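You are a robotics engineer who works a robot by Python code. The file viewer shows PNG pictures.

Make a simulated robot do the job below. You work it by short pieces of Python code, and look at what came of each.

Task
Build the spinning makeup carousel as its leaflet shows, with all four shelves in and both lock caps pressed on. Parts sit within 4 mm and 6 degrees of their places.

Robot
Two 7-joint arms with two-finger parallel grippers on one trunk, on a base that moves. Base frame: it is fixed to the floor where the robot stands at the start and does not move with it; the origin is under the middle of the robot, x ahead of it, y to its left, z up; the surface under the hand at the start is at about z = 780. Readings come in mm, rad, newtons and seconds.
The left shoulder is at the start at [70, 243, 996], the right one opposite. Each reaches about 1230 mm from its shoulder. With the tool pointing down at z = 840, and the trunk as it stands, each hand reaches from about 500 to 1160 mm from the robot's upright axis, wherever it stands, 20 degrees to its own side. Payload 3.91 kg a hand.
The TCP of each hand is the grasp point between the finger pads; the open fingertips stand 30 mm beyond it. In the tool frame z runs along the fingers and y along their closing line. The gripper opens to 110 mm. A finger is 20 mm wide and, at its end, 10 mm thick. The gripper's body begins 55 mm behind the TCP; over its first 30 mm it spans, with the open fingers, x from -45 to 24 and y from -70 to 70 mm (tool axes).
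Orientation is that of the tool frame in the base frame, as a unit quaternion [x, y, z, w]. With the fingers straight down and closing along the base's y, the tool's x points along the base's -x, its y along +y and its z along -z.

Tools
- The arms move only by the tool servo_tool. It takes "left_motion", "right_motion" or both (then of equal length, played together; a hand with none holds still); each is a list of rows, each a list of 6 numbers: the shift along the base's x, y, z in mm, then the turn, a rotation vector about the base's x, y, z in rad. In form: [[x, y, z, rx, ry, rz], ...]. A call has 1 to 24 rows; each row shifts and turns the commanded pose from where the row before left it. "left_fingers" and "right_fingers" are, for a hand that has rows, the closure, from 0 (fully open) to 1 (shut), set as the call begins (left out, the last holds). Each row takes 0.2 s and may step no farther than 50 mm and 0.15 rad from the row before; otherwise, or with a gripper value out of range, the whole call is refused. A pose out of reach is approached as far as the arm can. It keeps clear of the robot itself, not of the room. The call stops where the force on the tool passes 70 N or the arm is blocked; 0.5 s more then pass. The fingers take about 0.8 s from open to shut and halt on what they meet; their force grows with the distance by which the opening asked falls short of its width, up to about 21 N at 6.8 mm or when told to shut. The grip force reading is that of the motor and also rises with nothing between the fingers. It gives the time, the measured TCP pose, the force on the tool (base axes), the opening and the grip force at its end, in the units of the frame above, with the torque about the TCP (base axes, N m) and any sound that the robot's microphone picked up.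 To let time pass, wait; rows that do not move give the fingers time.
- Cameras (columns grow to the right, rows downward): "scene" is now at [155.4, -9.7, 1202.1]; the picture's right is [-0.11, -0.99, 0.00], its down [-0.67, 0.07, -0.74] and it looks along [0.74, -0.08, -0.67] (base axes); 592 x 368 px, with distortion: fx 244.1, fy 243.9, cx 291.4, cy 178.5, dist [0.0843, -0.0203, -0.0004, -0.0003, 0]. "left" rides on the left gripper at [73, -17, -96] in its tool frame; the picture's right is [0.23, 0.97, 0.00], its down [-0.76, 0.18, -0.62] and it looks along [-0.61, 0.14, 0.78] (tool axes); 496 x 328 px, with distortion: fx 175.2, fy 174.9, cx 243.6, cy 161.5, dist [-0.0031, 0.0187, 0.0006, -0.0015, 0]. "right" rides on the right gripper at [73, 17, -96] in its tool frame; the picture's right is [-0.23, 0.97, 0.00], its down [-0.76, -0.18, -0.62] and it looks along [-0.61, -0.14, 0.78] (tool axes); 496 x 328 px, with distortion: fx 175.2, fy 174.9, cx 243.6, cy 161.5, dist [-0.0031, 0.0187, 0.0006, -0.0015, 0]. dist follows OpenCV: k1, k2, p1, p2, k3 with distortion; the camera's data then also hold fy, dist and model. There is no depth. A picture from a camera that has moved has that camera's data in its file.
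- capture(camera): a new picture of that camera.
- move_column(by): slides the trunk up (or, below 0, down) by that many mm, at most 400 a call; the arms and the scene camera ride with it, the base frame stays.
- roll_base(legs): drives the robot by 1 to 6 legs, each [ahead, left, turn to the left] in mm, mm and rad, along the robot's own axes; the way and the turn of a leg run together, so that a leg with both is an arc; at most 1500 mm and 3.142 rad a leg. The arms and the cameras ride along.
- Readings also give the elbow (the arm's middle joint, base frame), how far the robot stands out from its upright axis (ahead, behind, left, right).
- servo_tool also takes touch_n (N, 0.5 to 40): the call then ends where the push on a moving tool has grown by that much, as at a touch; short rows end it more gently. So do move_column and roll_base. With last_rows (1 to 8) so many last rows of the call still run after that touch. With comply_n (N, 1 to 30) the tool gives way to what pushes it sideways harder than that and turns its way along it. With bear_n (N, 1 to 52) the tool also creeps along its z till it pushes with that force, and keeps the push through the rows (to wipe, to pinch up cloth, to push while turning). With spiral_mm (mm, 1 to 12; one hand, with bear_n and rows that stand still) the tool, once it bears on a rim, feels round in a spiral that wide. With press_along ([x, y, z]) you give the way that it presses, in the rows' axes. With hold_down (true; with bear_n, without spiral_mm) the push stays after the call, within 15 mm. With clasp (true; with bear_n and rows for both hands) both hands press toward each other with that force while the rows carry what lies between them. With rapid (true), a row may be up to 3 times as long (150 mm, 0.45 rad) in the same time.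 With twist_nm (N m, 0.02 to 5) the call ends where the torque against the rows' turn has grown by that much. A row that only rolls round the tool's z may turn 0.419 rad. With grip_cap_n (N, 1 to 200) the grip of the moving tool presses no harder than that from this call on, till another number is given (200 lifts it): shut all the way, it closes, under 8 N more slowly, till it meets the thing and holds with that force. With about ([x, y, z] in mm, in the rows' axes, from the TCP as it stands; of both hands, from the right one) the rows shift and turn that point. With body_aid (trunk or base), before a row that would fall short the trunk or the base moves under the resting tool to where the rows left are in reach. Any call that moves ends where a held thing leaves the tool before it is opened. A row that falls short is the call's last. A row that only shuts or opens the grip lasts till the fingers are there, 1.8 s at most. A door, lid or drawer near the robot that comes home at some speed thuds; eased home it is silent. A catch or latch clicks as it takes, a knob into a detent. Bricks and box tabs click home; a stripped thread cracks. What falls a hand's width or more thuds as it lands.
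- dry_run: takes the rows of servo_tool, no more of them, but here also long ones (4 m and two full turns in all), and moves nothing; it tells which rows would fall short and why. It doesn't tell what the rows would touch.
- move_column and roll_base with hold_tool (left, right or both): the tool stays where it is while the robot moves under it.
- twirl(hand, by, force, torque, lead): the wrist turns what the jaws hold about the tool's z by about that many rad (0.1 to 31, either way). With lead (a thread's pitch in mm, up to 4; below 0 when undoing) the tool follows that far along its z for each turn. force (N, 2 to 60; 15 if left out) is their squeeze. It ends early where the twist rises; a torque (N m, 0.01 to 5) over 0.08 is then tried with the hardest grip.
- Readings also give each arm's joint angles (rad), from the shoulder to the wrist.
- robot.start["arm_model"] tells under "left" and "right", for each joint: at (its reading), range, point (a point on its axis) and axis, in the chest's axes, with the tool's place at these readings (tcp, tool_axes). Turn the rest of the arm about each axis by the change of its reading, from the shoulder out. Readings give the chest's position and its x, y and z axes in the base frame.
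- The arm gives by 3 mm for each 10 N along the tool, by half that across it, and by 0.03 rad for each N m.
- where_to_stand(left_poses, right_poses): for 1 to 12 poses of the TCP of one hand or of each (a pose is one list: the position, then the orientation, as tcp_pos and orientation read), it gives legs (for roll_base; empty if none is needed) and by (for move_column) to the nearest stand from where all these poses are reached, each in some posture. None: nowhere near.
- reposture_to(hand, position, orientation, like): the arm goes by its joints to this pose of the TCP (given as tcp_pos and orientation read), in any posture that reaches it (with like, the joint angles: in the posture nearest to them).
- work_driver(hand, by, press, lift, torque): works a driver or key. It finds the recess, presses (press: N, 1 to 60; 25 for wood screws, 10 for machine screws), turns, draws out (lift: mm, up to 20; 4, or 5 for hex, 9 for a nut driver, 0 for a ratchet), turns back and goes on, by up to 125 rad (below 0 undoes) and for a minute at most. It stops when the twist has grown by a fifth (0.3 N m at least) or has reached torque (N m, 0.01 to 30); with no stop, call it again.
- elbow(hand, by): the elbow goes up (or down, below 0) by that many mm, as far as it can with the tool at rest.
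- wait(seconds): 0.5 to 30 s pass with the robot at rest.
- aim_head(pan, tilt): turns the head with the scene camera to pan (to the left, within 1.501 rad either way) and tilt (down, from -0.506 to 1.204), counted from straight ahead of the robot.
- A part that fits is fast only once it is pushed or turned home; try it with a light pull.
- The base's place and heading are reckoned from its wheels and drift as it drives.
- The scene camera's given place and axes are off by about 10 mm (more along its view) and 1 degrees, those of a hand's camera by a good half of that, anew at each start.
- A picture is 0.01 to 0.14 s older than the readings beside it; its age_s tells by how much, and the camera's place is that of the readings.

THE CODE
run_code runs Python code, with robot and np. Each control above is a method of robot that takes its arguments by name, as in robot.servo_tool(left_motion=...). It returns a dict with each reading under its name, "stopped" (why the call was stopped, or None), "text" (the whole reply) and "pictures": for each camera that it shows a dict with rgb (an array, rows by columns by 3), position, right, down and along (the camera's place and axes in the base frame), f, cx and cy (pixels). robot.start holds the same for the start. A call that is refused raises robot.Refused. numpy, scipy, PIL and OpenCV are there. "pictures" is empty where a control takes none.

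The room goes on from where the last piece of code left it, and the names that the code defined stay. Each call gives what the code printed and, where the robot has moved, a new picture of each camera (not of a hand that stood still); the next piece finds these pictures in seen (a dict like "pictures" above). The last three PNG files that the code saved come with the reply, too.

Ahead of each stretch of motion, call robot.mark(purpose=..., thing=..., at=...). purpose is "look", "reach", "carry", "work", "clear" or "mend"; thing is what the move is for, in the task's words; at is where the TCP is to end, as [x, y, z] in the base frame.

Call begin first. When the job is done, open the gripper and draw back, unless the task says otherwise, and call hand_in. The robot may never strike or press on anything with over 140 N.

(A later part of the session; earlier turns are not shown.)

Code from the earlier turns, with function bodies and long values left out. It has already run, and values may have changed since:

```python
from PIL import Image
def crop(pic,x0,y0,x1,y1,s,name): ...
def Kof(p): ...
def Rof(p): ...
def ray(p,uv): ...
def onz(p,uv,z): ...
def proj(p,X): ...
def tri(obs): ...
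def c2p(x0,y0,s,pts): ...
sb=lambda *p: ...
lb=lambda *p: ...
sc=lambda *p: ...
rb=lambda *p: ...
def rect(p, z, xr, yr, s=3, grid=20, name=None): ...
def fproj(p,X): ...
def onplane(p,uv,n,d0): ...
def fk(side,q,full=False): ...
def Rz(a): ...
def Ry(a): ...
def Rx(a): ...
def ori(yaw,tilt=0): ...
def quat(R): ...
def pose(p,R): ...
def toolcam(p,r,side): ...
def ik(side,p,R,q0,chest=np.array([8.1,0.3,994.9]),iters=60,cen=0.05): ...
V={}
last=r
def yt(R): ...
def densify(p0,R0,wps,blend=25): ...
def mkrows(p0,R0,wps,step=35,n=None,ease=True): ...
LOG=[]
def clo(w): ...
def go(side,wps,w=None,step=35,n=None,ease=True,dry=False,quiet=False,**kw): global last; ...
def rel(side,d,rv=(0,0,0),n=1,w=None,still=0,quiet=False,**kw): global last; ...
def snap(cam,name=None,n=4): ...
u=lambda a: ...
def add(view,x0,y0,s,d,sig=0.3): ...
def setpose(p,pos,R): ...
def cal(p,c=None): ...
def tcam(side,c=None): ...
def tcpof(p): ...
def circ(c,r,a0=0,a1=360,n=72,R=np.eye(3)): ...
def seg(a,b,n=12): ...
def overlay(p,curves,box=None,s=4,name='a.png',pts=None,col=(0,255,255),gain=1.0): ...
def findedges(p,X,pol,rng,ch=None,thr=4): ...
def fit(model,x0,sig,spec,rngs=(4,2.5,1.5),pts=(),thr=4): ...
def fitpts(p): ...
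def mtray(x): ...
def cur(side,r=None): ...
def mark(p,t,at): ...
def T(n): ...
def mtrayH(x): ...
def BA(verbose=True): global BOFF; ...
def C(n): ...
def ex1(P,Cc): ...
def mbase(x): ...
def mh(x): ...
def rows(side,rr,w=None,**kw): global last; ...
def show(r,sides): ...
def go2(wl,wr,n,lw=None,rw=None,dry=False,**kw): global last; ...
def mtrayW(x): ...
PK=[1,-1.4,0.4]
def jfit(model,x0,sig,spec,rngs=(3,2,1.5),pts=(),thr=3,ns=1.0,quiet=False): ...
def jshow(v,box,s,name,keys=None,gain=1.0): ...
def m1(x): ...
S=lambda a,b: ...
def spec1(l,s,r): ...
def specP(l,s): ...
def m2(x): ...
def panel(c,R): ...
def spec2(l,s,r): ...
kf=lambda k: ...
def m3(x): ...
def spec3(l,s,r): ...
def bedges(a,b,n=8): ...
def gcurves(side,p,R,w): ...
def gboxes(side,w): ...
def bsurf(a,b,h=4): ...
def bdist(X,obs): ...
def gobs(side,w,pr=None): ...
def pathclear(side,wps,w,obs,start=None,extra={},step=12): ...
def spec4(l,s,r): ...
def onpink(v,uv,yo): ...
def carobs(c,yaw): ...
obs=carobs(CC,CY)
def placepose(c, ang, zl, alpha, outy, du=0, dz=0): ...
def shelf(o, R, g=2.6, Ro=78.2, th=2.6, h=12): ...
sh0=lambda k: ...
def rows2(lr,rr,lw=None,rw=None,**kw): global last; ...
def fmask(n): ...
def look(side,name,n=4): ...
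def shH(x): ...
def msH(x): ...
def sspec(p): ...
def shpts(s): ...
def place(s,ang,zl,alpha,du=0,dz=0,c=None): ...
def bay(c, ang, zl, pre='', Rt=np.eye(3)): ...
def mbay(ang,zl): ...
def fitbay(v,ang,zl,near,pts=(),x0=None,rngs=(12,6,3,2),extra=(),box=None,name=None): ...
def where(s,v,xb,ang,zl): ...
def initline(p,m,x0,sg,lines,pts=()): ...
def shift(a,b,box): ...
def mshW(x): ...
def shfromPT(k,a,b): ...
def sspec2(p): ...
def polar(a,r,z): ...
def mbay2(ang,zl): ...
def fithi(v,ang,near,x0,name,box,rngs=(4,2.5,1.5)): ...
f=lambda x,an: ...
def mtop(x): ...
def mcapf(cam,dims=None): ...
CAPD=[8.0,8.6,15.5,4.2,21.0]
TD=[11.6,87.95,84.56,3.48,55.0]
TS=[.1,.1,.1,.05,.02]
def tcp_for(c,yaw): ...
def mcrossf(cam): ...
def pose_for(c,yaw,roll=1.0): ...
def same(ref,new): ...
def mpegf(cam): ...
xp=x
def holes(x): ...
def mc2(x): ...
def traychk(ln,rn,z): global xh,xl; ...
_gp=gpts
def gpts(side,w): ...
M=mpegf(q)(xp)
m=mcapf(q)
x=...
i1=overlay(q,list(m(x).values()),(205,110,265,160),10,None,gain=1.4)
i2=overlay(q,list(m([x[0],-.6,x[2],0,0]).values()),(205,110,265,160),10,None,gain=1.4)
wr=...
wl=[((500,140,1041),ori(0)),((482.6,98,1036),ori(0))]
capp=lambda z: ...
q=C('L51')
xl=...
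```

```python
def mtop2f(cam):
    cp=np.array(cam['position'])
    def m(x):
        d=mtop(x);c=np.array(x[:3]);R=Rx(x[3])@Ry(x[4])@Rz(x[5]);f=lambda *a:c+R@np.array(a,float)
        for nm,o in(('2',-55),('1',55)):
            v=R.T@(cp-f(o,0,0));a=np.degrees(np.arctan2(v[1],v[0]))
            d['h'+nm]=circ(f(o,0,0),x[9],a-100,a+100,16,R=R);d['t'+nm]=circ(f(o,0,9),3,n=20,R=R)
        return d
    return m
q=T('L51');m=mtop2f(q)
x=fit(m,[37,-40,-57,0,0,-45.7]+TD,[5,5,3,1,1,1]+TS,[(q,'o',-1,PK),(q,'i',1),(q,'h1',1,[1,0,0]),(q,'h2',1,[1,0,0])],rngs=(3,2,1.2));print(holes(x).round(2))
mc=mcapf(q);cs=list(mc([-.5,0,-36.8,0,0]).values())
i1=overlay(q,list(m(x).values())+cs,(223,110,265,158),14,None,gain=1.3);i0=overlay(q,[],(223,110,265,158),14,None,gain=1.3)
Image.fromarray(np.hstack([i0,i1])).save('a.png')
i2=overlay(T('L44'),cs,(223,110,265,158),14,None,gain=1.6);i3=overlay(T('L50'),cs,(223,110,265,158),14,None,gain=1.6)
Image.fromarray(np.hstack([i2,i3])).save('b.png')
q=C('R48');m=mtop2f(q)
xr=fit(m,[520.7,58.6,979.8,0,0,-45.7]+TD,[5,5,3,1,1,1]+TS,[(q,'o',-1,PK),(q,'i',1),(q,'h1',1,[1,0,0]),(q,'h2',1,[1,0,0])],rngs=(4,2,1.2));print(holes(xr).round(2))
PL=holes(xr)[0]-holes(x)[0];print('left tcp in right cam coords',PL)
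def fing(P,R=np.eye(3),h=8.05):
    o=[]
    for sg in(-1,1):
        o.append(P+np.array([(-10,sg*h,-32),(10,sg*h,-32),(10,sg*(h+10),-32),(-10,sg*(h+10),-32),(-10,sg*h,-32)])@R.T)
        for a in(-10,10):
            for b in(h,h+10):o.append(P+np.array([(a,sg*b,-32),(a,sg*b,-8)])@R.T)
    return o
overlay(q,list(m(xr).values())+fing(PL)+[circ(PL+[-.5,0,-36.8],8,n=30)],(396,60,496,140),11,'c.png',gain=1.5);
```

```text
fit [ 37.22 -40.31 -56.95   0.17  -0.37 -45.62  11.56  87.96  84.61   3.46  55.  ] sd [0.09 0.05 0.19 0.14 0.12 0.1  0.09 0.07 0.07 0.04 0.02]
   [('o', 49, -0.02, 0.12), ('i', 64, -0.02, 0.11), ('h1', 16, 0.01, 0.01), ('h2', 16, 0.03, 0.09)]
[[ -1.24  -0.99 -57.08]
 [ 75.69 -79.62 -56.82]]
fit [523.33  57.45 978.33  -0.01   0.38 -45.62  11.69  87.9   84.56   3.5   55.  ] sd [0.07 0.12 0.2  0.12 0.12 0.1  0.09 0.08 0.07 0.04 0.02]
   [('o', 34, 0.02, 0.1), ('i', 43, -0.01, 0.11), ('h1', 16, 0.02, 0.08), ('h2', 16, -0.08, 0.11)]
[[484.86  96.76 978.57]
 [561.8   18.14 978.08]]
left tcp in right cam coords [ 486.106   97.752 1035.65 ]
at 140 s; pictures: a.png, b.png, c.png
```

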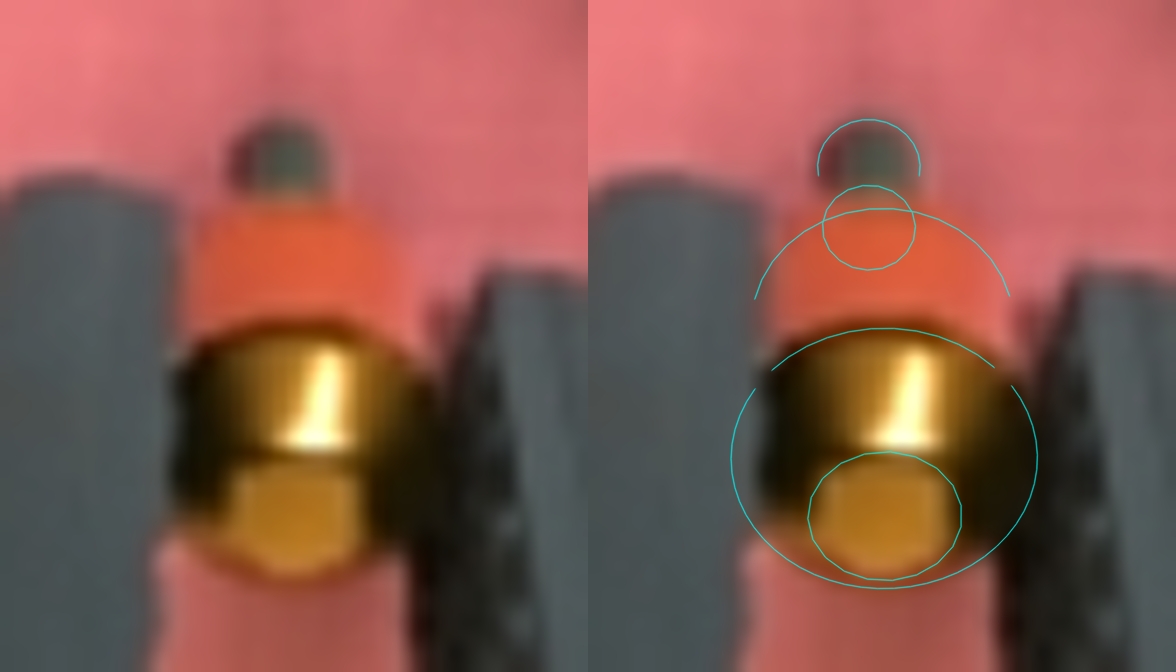

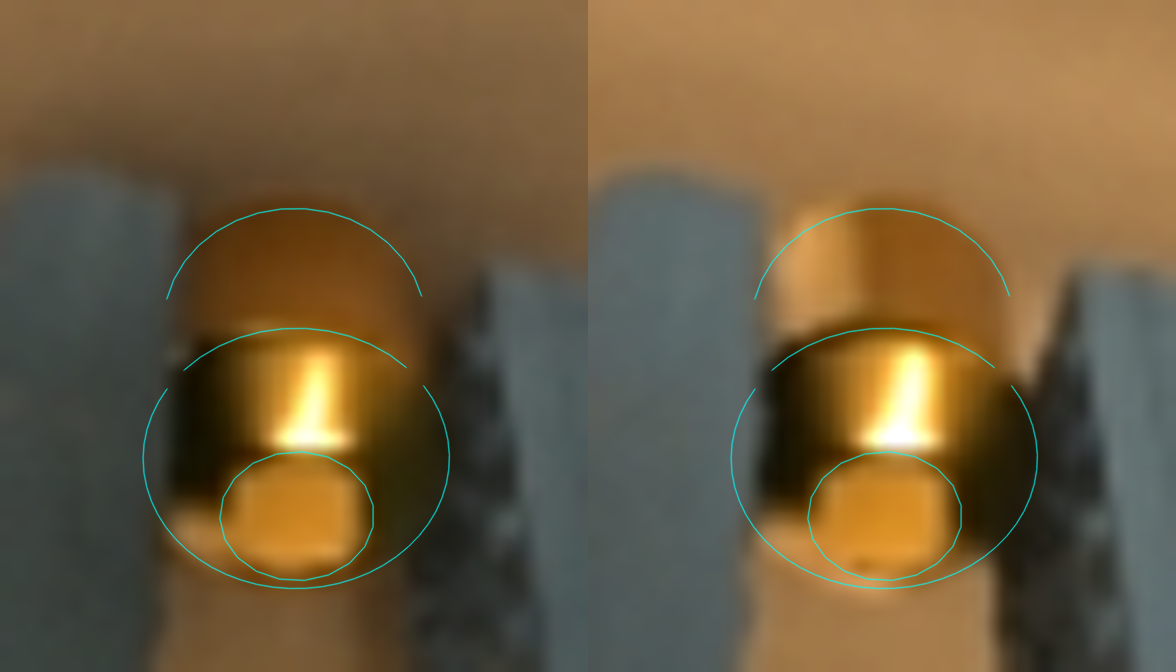

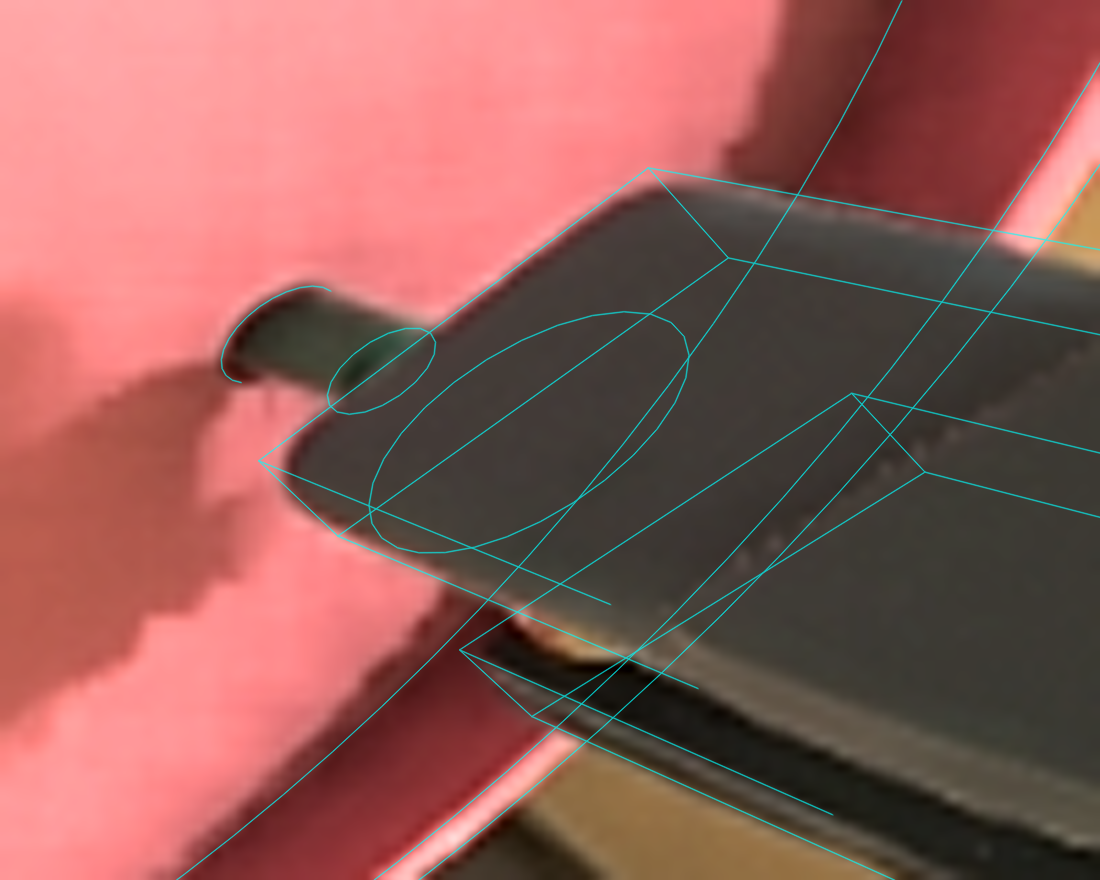

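```python
rows('left',[(-.6,-.55,-5.5),(0,0,-3)])
def capchk(side,name,guess,cap,box):
    look(side,name);q=T(name);m=mtop2f(q)
    x=fit(m,list(guess)+TD,[5,5,3,1,1,1]+TS,[(q,'o',-1,PK),(q,'i',1),(q,'h1' if side=='left' else 'h2',1,[1,0,0])][:3 if side=='left' else 2],rngs=(3,2,1.2));print(holes(x).round(2))
    cs=list(mcapf(q)(list(cap)+[0,0]).values())
    i1=overlay(q,list(m(x).values())+cs,box,14,None,gain=1.3);i0=overlay(q,[],box,14,None,gain=1.3)
    Image.fromarray(np.hstack([i0,i1])).save('a.png');return x
CL=(-.8,-.15,-36.8)
x=capchk('left','L52',[37.8,-39.8,-48.5,0,0,-45.6],CL,(223,110,265,158))
snap('scene','S45');crop(V['S45'],245,150,290,190,20,'s.png')
```

```text
left [ 483.5   97.3 1028.6] [ 0.34 -0.34  0.  ] F [-0.7, 0.9, 0.3] M [-0.03, 0.0, -0.02] w 16.1 g 20.8
t 140.9 stopped: None {}
L52 tcp by cam [ 484.8   96.6 1027.3] [ 0.22 -0.31  0.08] | read [ 483.5   97.3 1028.6]
fit [ 37.45 -39.61 -47.56   0.12  -0.25 -46.12  11.57  87.89  84.6    3.48  55.  ] sd [0.1  0.06 0.21 0.15 0.12 0.14 0.09 0.08 0.07 0.05 0.02]
   [('o', 44, -0.03, 0.14), ('i', 60, 0.01, 0.1), ('h1', 16, -0.0, 0.05)]
[[ -0.68   0.03 -47.65]
 [ 75.57 -79.26 -47.48]]
at 141 s; pictures: scene, left, a.png, s.png
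```

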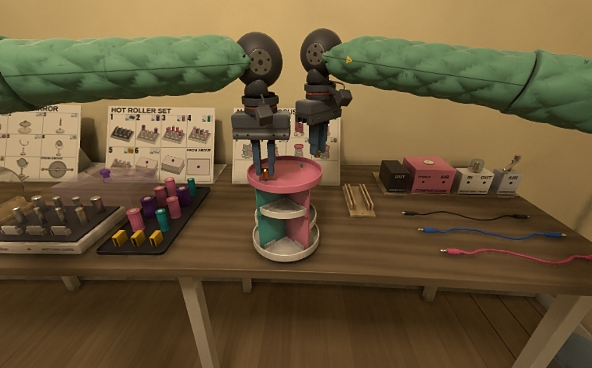

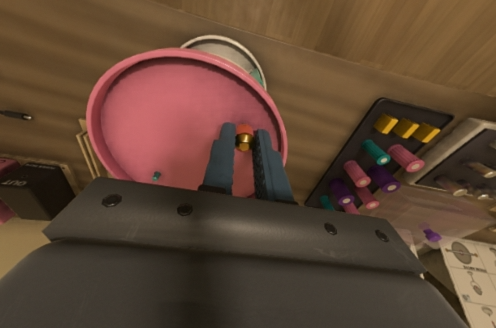

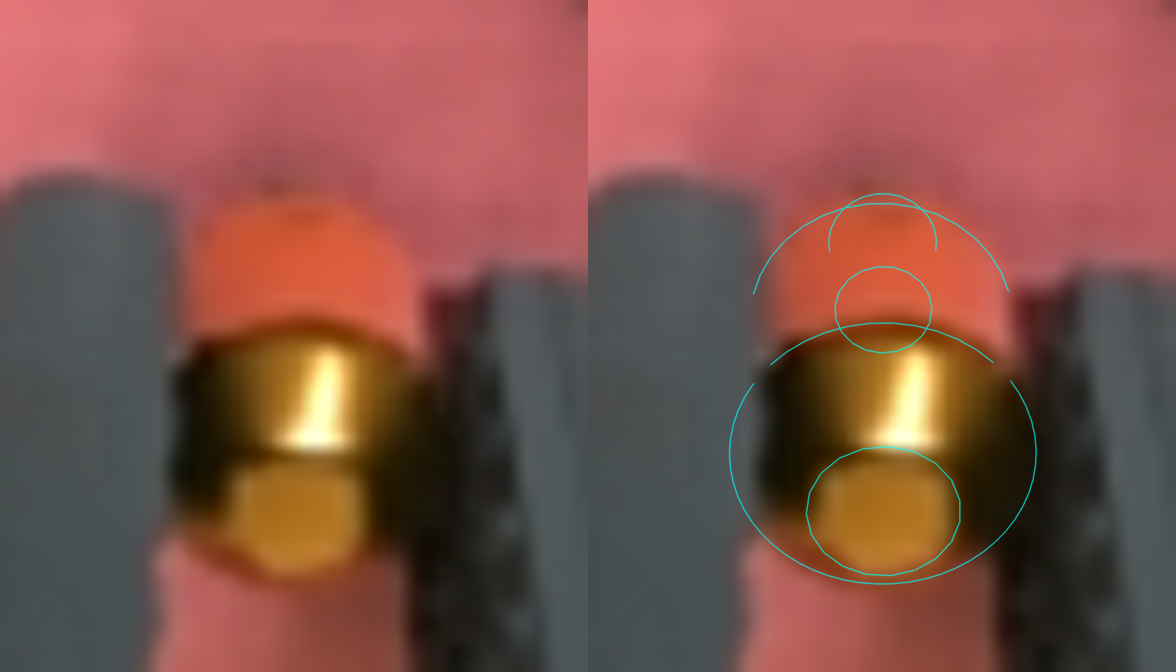

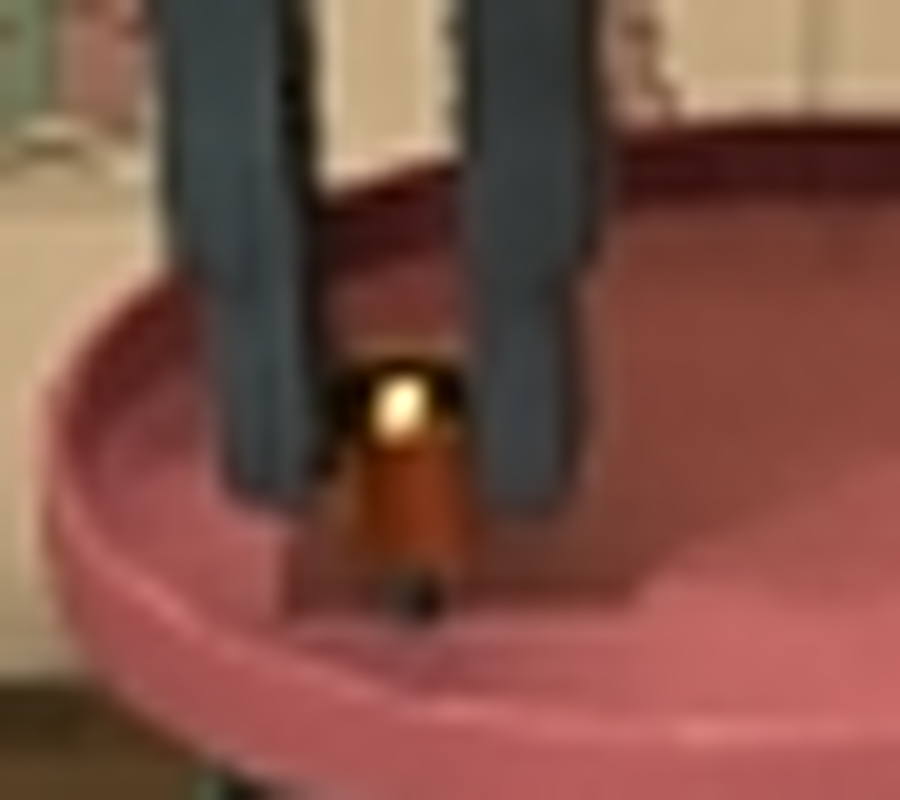

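```python
mark('work','lock cap',(483.5,97.3,1017))
rows('left',[(0,0,-1.3)]*10,touch_n=5)
print(last['text'])
x=capchk('left','L53',[37.5,-39.6,-47.6+(1028-cur('left')[0][2]),0,0,-45.7],CL,(223,110,265,158))
snap('scene','S46');crop(V['S46'],245,150,290,190,20,'s.png')
```

```text
left [ 482.2   97.9 1025.3] [ 0.34 -0.34  0.  ] F [-0.6, 1.0, 0.3] M [0.03, 0.04, -0.02] w 16.1 g 20.7
t 142.1 stopped: stopped in row 4 (left hand): the force on the tool changed by as much as was asked; the commanded pose now lies on the row's line, as far along as the tool got {}
t: 142.1
left_tcp_pos: [482.2, 97.9, 1025.3]
left_orientation: [-0.003, 1.0, 0.0, -0.003]
left_force: [-0.6, 1.0, 0.3]
left_moment: [0.03, 0.04, -0.02]
left_gripper_width: 16.1
left_grip_force: 20.7
left_joint angles: [2.009, 0.696, -1.642, 1.988, 1.958, -1.628, 1.288]
left_elbow: [299.7, 560.0, 1179.5]
right_tcp_pos: [587.1, -20.2, 1037.9]
right_orientation: [-0.384, 0.923, -0.004, 0.001]
right_force: [-1.4, 0.5, -0.3]
right_moment: [0.04, 0.02, -0.03]
right_gripper_width: 16.4
right_grip_force: 20.7
right_joint angles: [1.874, 0.51, -1.518, 1.696, -1.293, 1.73, -2.707]
right_elbow: [372.6, -470.4, 1149.6]
left joints allow a turn about the tool's z of: [4.363, -2.094]
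trunk travel left (down, up): [-442.0, 498.0]
robot x, y, heading: [-170.1, -3.0, 0.006]
stands out: [809.0, 270.0, 642.0, 553.0]
chest position: [-157.5, 0.3, 996.4]
chest axes: [[0.9999, 0.0068, -0.0101], [-0.0068, 1.0, -0.0008], [0.0101, 0.0009, 0.9999]]
head pan, tilt: [0.049, 0.452]
stopped in row 4 (left hand): the force on the tool changed by as much as was asked; the commanded pose now lies on the row's line, as far along as the tool got
L53 tcp by cam [ 482.6   96.5 1025.8] [ 0.17 -0.3   0.07] | read [ 482.2   97.9 1025.3]
fit [ 38.66 -39.27 -45.79   0.21  -0.51 -45.72  11.54  87.89  84.59   3.46  55.  ] sd [0.1  0.06 0.2  0.15 0.13 0.14 0.09 0.08 0.07 0.05 0.02]
   [('o', 43, 0.06, 0.13), ('i', 62, -0.01, 0.12), ('h1', 16, 0.08, 0.08)]
[[  0.27   0.11 -45.99]
 [ 77.05 -78.65 -45.59]]
at 142 s; pictures: scene, a.png, s.png
```

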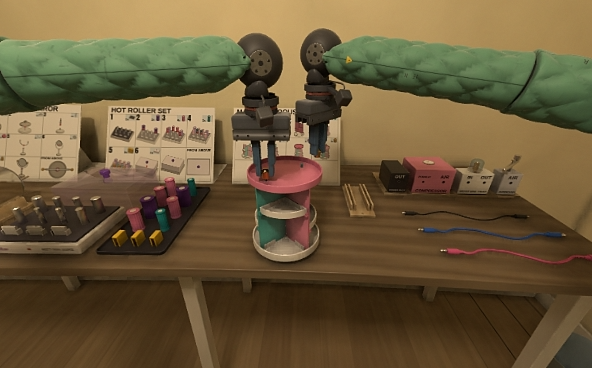

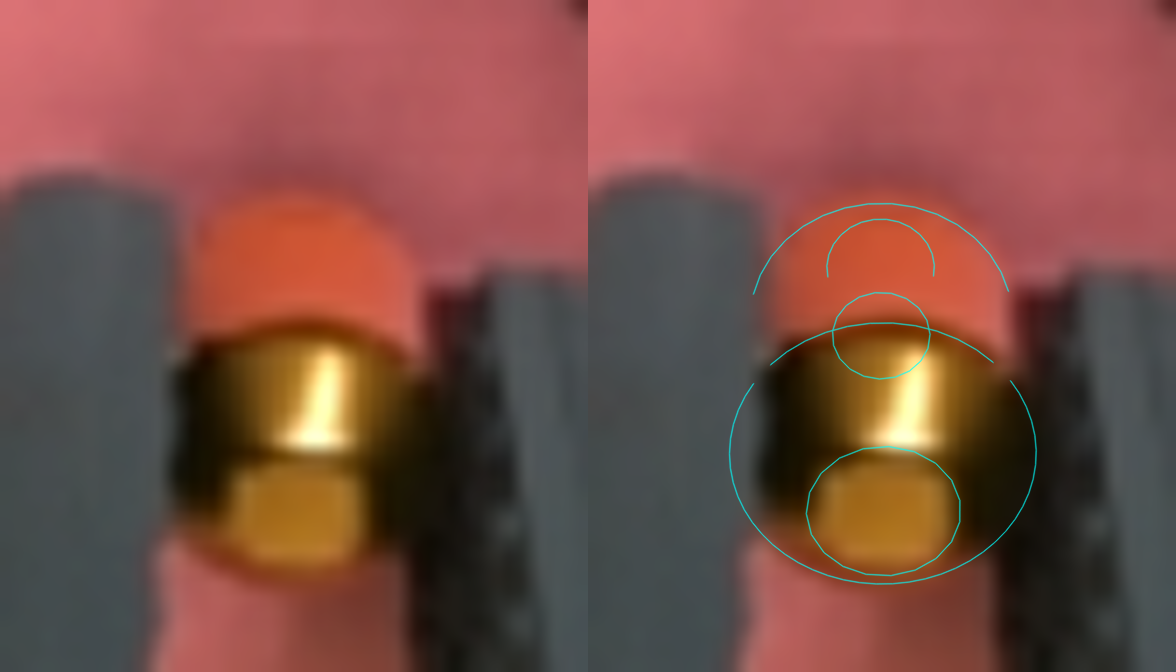

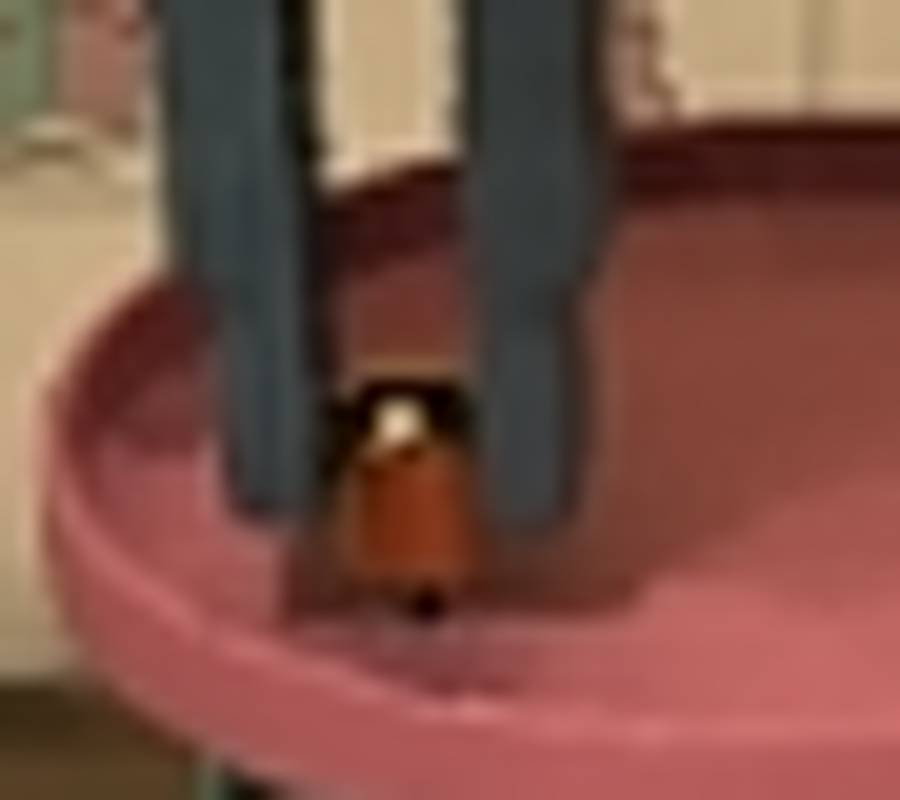

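```python
look('right','R49');print(shift('R48','R49',(20,20,190,150)),shift('R48','R49',(245,60,330,170)))
q=same('R48','R49');m=mtop2f(q)
PL=holes(xr)[0]-holes(x)[0];print(PL)
overlay(q,list(m(xr).values())+fing(PL)+[circ(PL+CL,8,n=30)],(396,60,496,140),11,'c.png',gain=1.5);
print(shift('L52','L53',(238,126,251,152)),shift('L51','L52',(238,130,251,152)))
```

```text
R49 tcp by cam [ 588.4  -20.2 1036.7] [45.04 -0.09 -0.24] | read [ 587.1  -20.2 1037.9]
[-0.08 -0.06] [-0.04  0.14]
[ 484.598   96.649 1024.563]
[ 0.   -0.04] [0.02 0.03]
at 142 s; pictures: c.png
```

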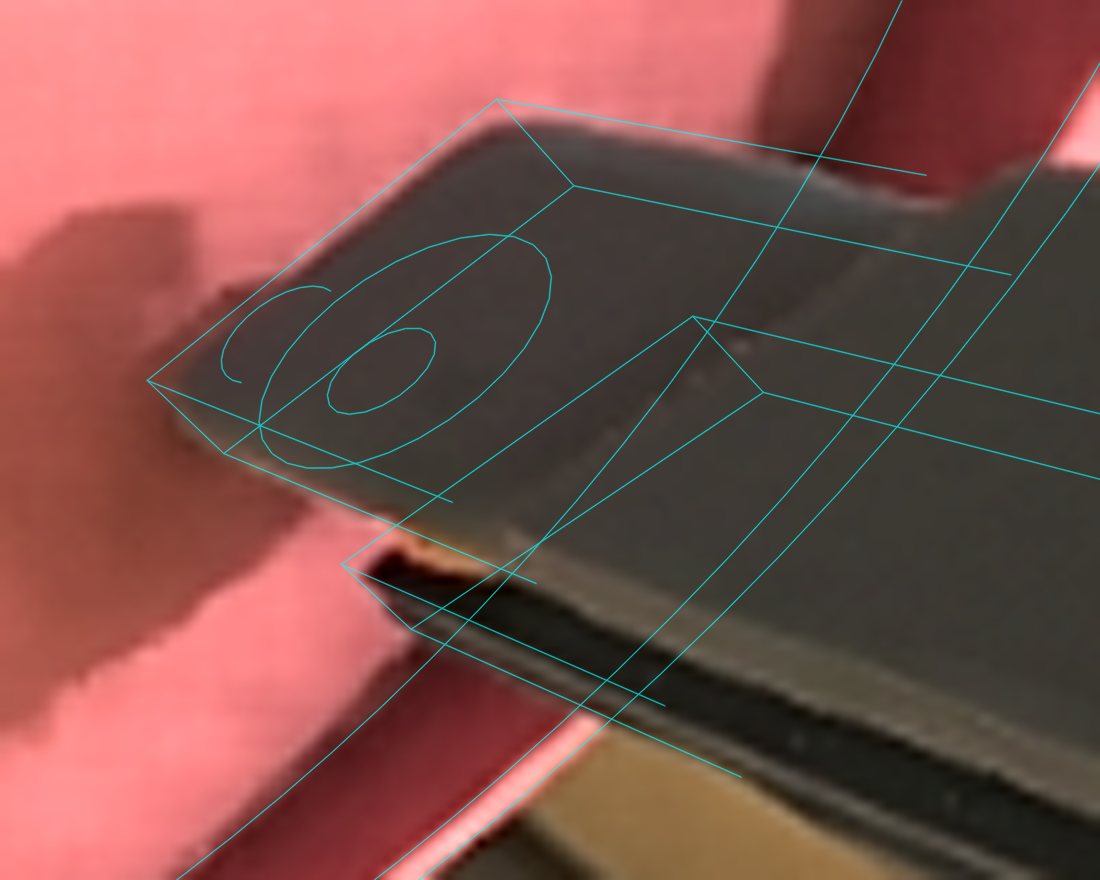

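```python
rows('left',[(.9,.3,0)]+[(0,0,-1.2)]*11,touch_n=12)
x=capchk('left','L54',[37.7,-39.6,-46+(1025.6-cur('left')[0][2]),0,0,-45.7],CL,(223,110,265,158))
print(shift('L52','L54',(238,126,251,152)))
snap('scene','S47');crop(V['S47'],245,150,290,190,20,'s.png')
```

```text
left [ 483.    96.8 1019.3] [ 0.23 -0.34  0.12] F [-1.3, 0.4, -0.7] M [0.1, 0.0, -0.01] w 16.1 g 20.9
t 144.9 stopped: stopped in row 12 (left hand): the force on the tool changed by as much as was asked; the commanded pose now lies on the row's line, as far along as the tool got {'heard': 'snap'}
L54 tcp by cam [ 482.7   97.7 1020.7] [ 0.21 -0.31  0.12] | read [ 483.    96.8 1019.3]
fit [ 38.55 -39.89 -38.85   0.24  -0.48 -46.08  11.57  87.91  84.6    3.44  55.  ] sd [0.1  0.06 0.2  0.14 0.12 0.16 0.09 0.08 0.07 0.05 0.02]
   [('o', 42, 0.03, 0.13), ('i', 58, 0.0, 0.11), ('h1', 16, 0.11, 0.11)]
[[  0.4   -0.27 -39.01]
 [ 76.7  -79.51 -38.7 ]]
[0.02 0.01]
at 145 s; pictures: scene, left, a.png, s.png
```

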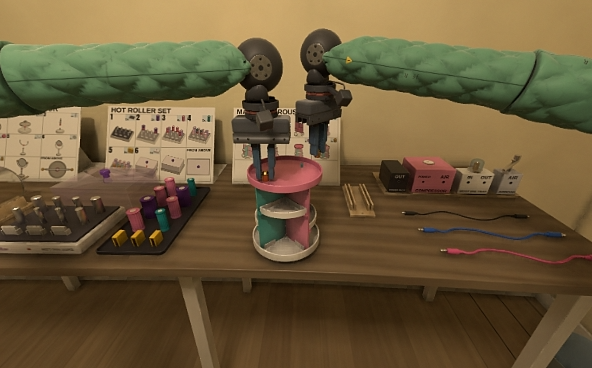

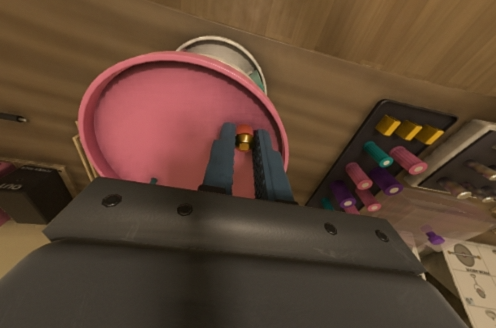

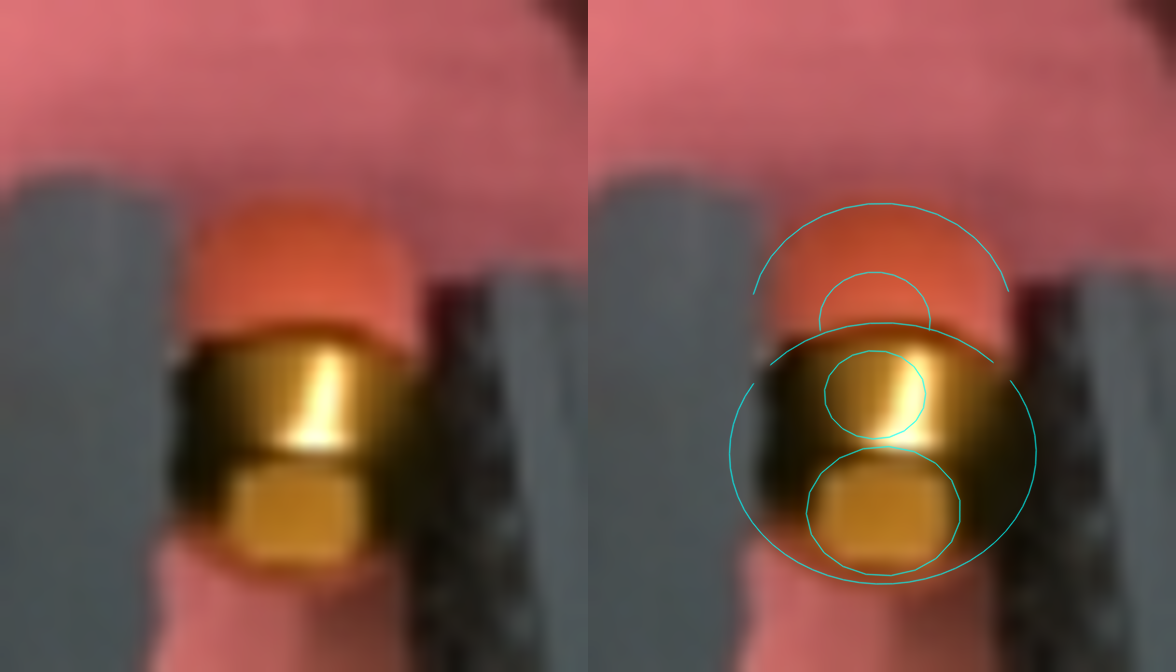

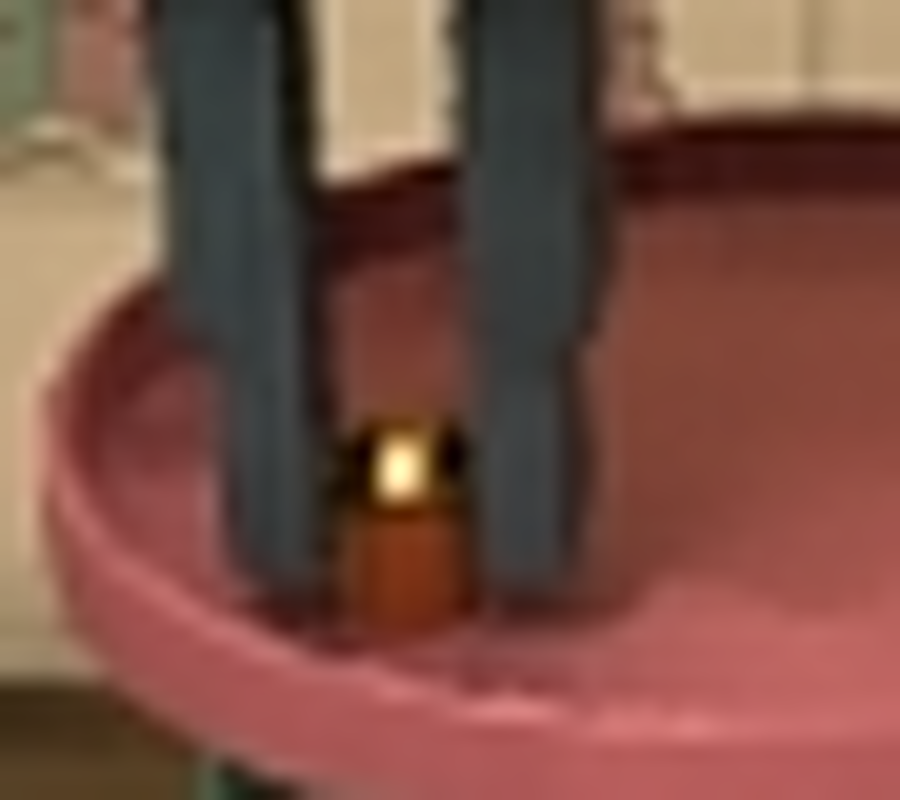

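```python
print([(l['t'],l['heard']) for l in LOG if 'heard' in l])
look('right','R50')
rows('left',[(0,0,.6),(0,0,.6),(0,0,0),(0,0,0),(0,0,0)])
x=capchk('left','L55',list(x[:6]),CL,(223,110,265,158))
print(shift('L54','L55',(238,126,251,152)),'tray',shift('L54','L55',(70,60,170,170)),'bg',shift('L54','L55',(340,90,440,190)))
look('right','R51');print('R',shift('R50','R51',(20,20,190,150)),shift('R50','R51',(245,60,330,170)),shift('R50','R51',(380,125,450,165)),shift('R49','R50',(245,60,330,170)))
crop(V['R51'],340,30,496,170,7,'b.png')
```

```text
[(144.9, 'snap')]
R50 tcp by cam [ 588.5  -20.4 1036.3] [45.03 -0.08 -0.23] | read [ 587.2  -20.4 1037.5]
left [ 483.3   96.2 1019.4] [ 0.34 -0.34  0.  ] F [0.5, -1.0, -2.1] M [0.02, 0.05, -0.02] w 16.1 g 20.9
t 146.0 stopped: None {'left_mean force': [-0.22, -0.08, -2.57], 'right_mean force': [-0.08, -0.19, 0.04]}
L55 tcp by cam [ 482.8   98.1 1020.3] [ 0.22 -0.24  0.16] | read [ 483.3   96.2 1019.4]
fit [ 38.57 -39.84 -39.15   0.35  -0.23 -46.13  11.57  87.92  84.59   3.46  55.  ] sd [0.1  0.06 0.21 0.15 0.12 0.14 0.09 0.08 0.07 0.05 0.02]
   [('o', 42, 0.01, 0.11), ('i', 58, 0.01, 0.11), ('h1', 16, 0.1, 0.1)]
[[  0.45  -0.19 -39.06]
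 [ 76.68 -79.49 -39.24]]
[-0.02  0.  ] tray [ 0.41 -0.08] bg [-0.05 -0.13]
R51 tcp by cam [ 588.3  -20.5 1036.5] [45.04 -0.08 -0.24] | read [ 587.   -20.6 1037.7]
R [0.16 0.07] [-0.28 -0.09] [-0.12  0.06] [-0.02  0.16]
at 146 s; pictures: scene, a.png, b.png
```

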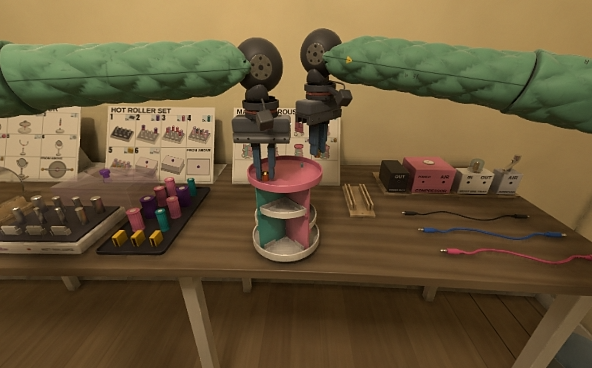

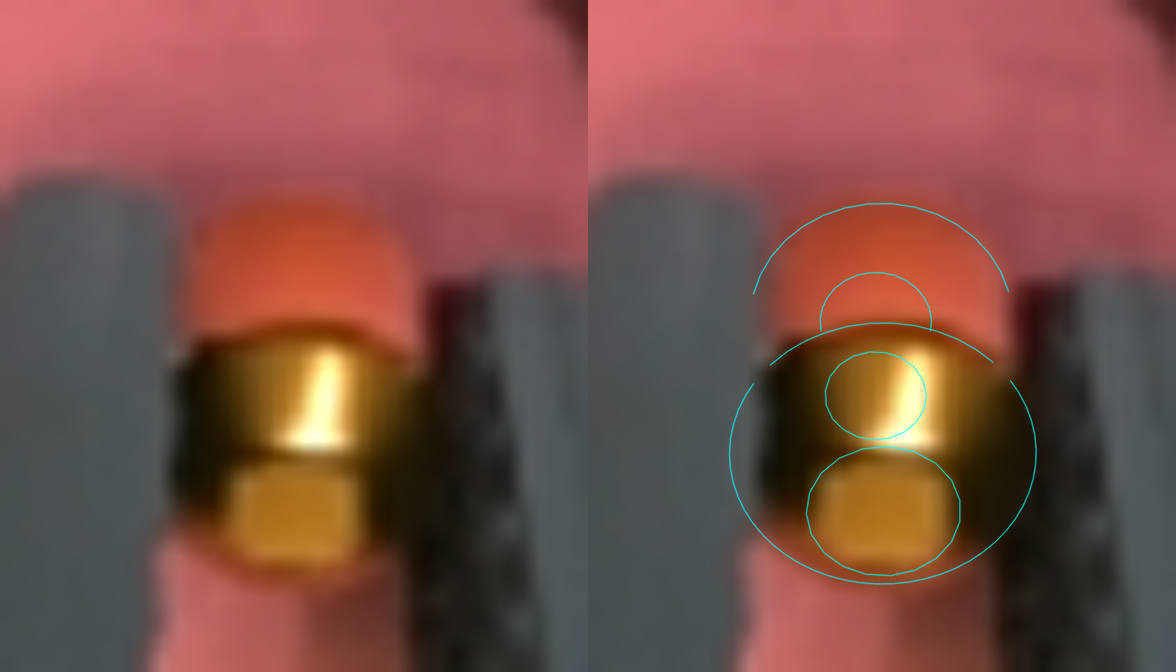

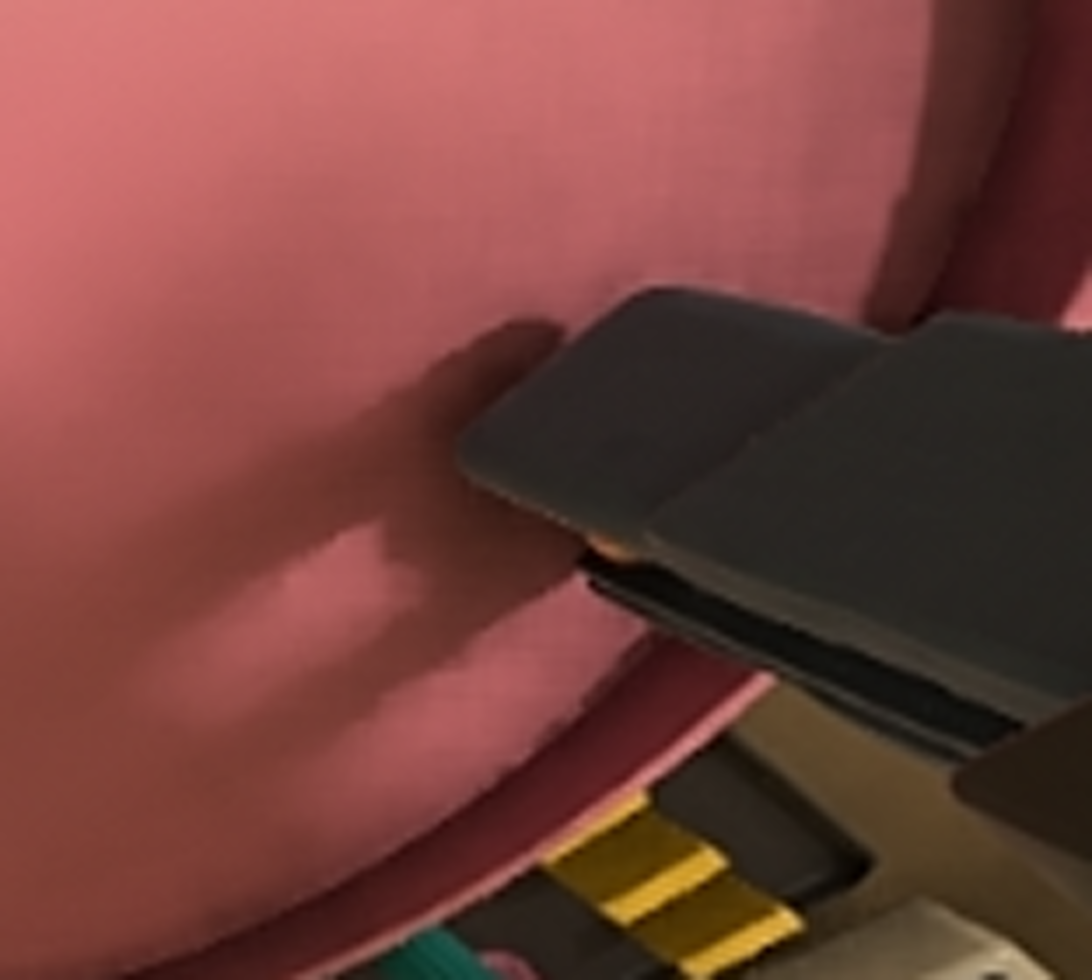

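```python
rows('left',[(0,0,-1.5)]*6,touch_n=19)
x=capchk('left','L56',list(x[:6]),CL,(223,110,265,158))
print(shift('L54','L56',(238,126,251,152)),'tray',shift('L54','L56',(70,60,170,170)),'bg',shift('L54','L56',(340,90,440,190)))
```

```text
left [ 482.2   97.2 1018.6] [ 0.34 -0.11  0.  ] F [-1.0, 1.6, 17.6] M [0.07, 0.01, 0.01] w 16.2 g 20.6
t 147.4 stopped: None {}
L56 tcp by cam [ 482.    97.5 1019.4] [ 0.1  -0.08  0.01] | read [ 482.2   97.2 1018.6]
fit [ 38.95 -39.65 -39.     0.2   -0.33 -46.07  11.57  87.89  84.61   3.46  55.  ] sd [0.1  0.06 0.2  0.14 0.12 0.14 0.09 0.08 0.07 0.05 0.02]
   [('o', 42, 0.04, 0.1), ('i', 58, 0.01, 0.09), ('h1', 16, 0.08, 0.08)]
[[  0.79  -0.04 -39.08]
 [ 77.11 -79.26 -38.92]]
[0.   0.02] tray [0.69 0.72] bg [0.33 0.21]
at 147 s; pictures: scene, a.png
```

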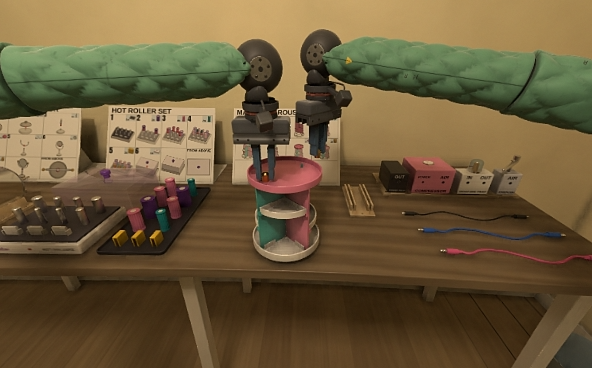

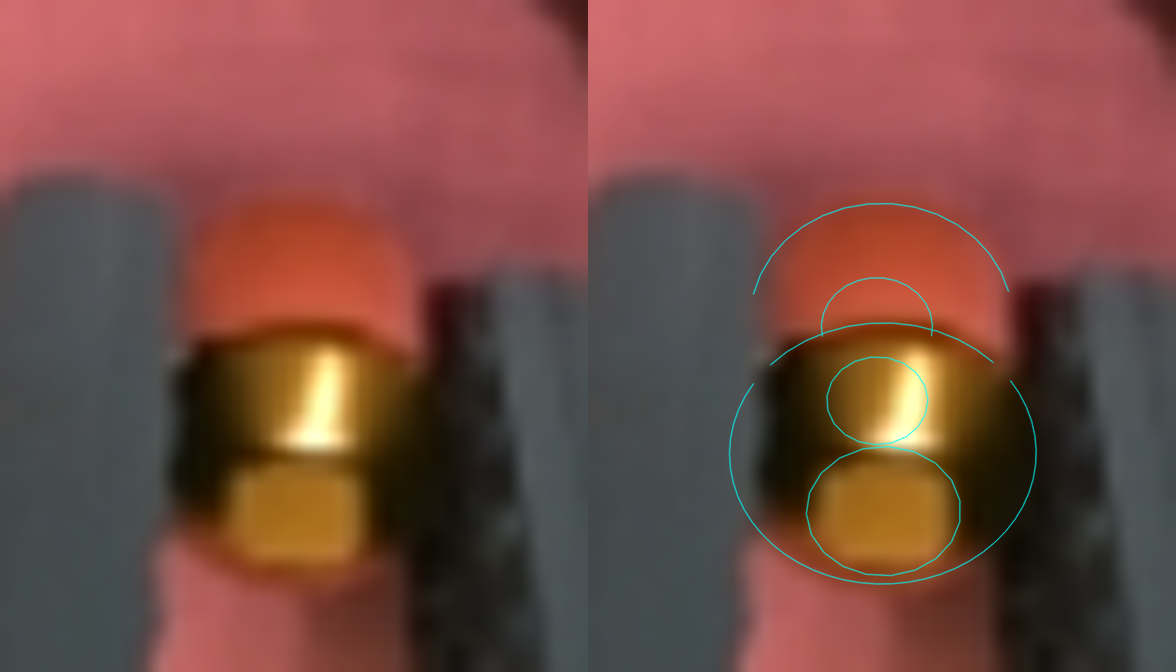

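```python
mark('clear','lock cap',(500,240,1050))
rows('left',[(0,0,3.7),(0,0,3.6)])
rows('left',[(0,0,0)],w=27)
rows('left',[(0,0,10),(0,2,22)])
wl=[((490,170,1058),ori(-7)),((500,240,1050),ori(-15))]
wr=[((585,-13,1040),ori(45)),((561,18.3,1038),ori(45))]
go2(wl,wr,6,dry=True)
mark('carry','lock cap',(560,18.5,1018))
go2(wl,wr,6,lw=60)
look('left','L57');look('right','R52');snap('scene','S48')
q=T('R52');m=mtop2f(q)
x=fit(m,[0,55,-59,0,0,-90.7]+TD,[5,5,3,1,1,1.5]+TS,[(q,'o',-1,PK),(q,'i',1),(q,'h1',1,[1,0,0])],rngs=(4,2,1.2));print(holes(x).round(2))
CR=(0,-.5,-39.3);mc=mcapf(q);cs=list(mc(list(CR)+[0,0]).values())
i1=overlay(q,list(m(x).values())+cs,(217,105,259,153),14,None,gain=1.3);i0=overlay(q,[],(217,105,259,153),14,None,gain=1.3)
Image.fromarray(np.hstack([i0,i1])).save('a.png')
overlay(q,list(m(x).values())+list(mc(list(holes(x)[0])+[0,0]).values()),(170,0,470,200),4,'b.png');crop(V['S48'],240,130,330,200,11,'s.png')
```

```text
left [ 483.4   97.5 1018.6] [ 0.23 -0.34  0.  ] F [-1.0, 1.6, -0.1] M [0.06, 0.02, 0.01] w 16.1 g 20.8
t 148.0 stopped: None {}
left [ 483.3   97.  1018.2] [ 0.23 -0.11  0.  ] F [0.3, -0.5, 0.3] M [0.02, 0.01, 0.0] w 27.3 g 0.0
t 148.8 stopped: None {'left_mean force': [-0.42, 0.71, 0.55], 'right_mean force': [0.09, -0.09, -0.16]}
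left [ 482.9   98.7 1049.6] [ 0.23 -0.11  0.  ] F [0.1, 0.4, -0.7] M [0.01, 0.01, -0.03] w 27.3 g 0.0
t 149.7 stopped: None {}
every row is in reach
left [ 499.7  240.8 1051.8] [-15.06   0.05  -0.34] F [-0.3, 0.0, -0.6] M [-0.01, -0.01, -0.03] w 60.3 g 0.0
right [ 559.2   17.  1037.9] [45.18  0.15  0.06] F [-0.2, -0.3, -0.8] M [-0.02, 0.04, -0.02] w 16.4 g 21.0
t 151.4 stopped: None {}
L57 tcp by cam [ 500.4  239.4 1051.3] [-15.17  -0.02  -0.31] | read [ 499.7  240.8 1051.8]
R52 tcp by cam [ 561.8   16.5 1038.3] [45.03  0.13  0.11] | read [ 559.2   17.  1037.9]
fit [  1.61  55.26 -58.17   0.3    0.55 -91.01  11.59  87.76  84.69   3.49  55.  ] sd [0.1  0.07 0.19 0.13 0.11 0.19 0.1  0.08 0.08 0.05 0.02]
   [('o', 62, 0.01, 0.11), ('i', 61, -0.01, 0.11), ('h1', 12, -0.02, 0.13)]
[[  2.58 110.25 -57.89]
 [  0.64   0.27 -58.45]]
at 151 s; pictures: scene, right, left, a.png, b.png, s.png
```

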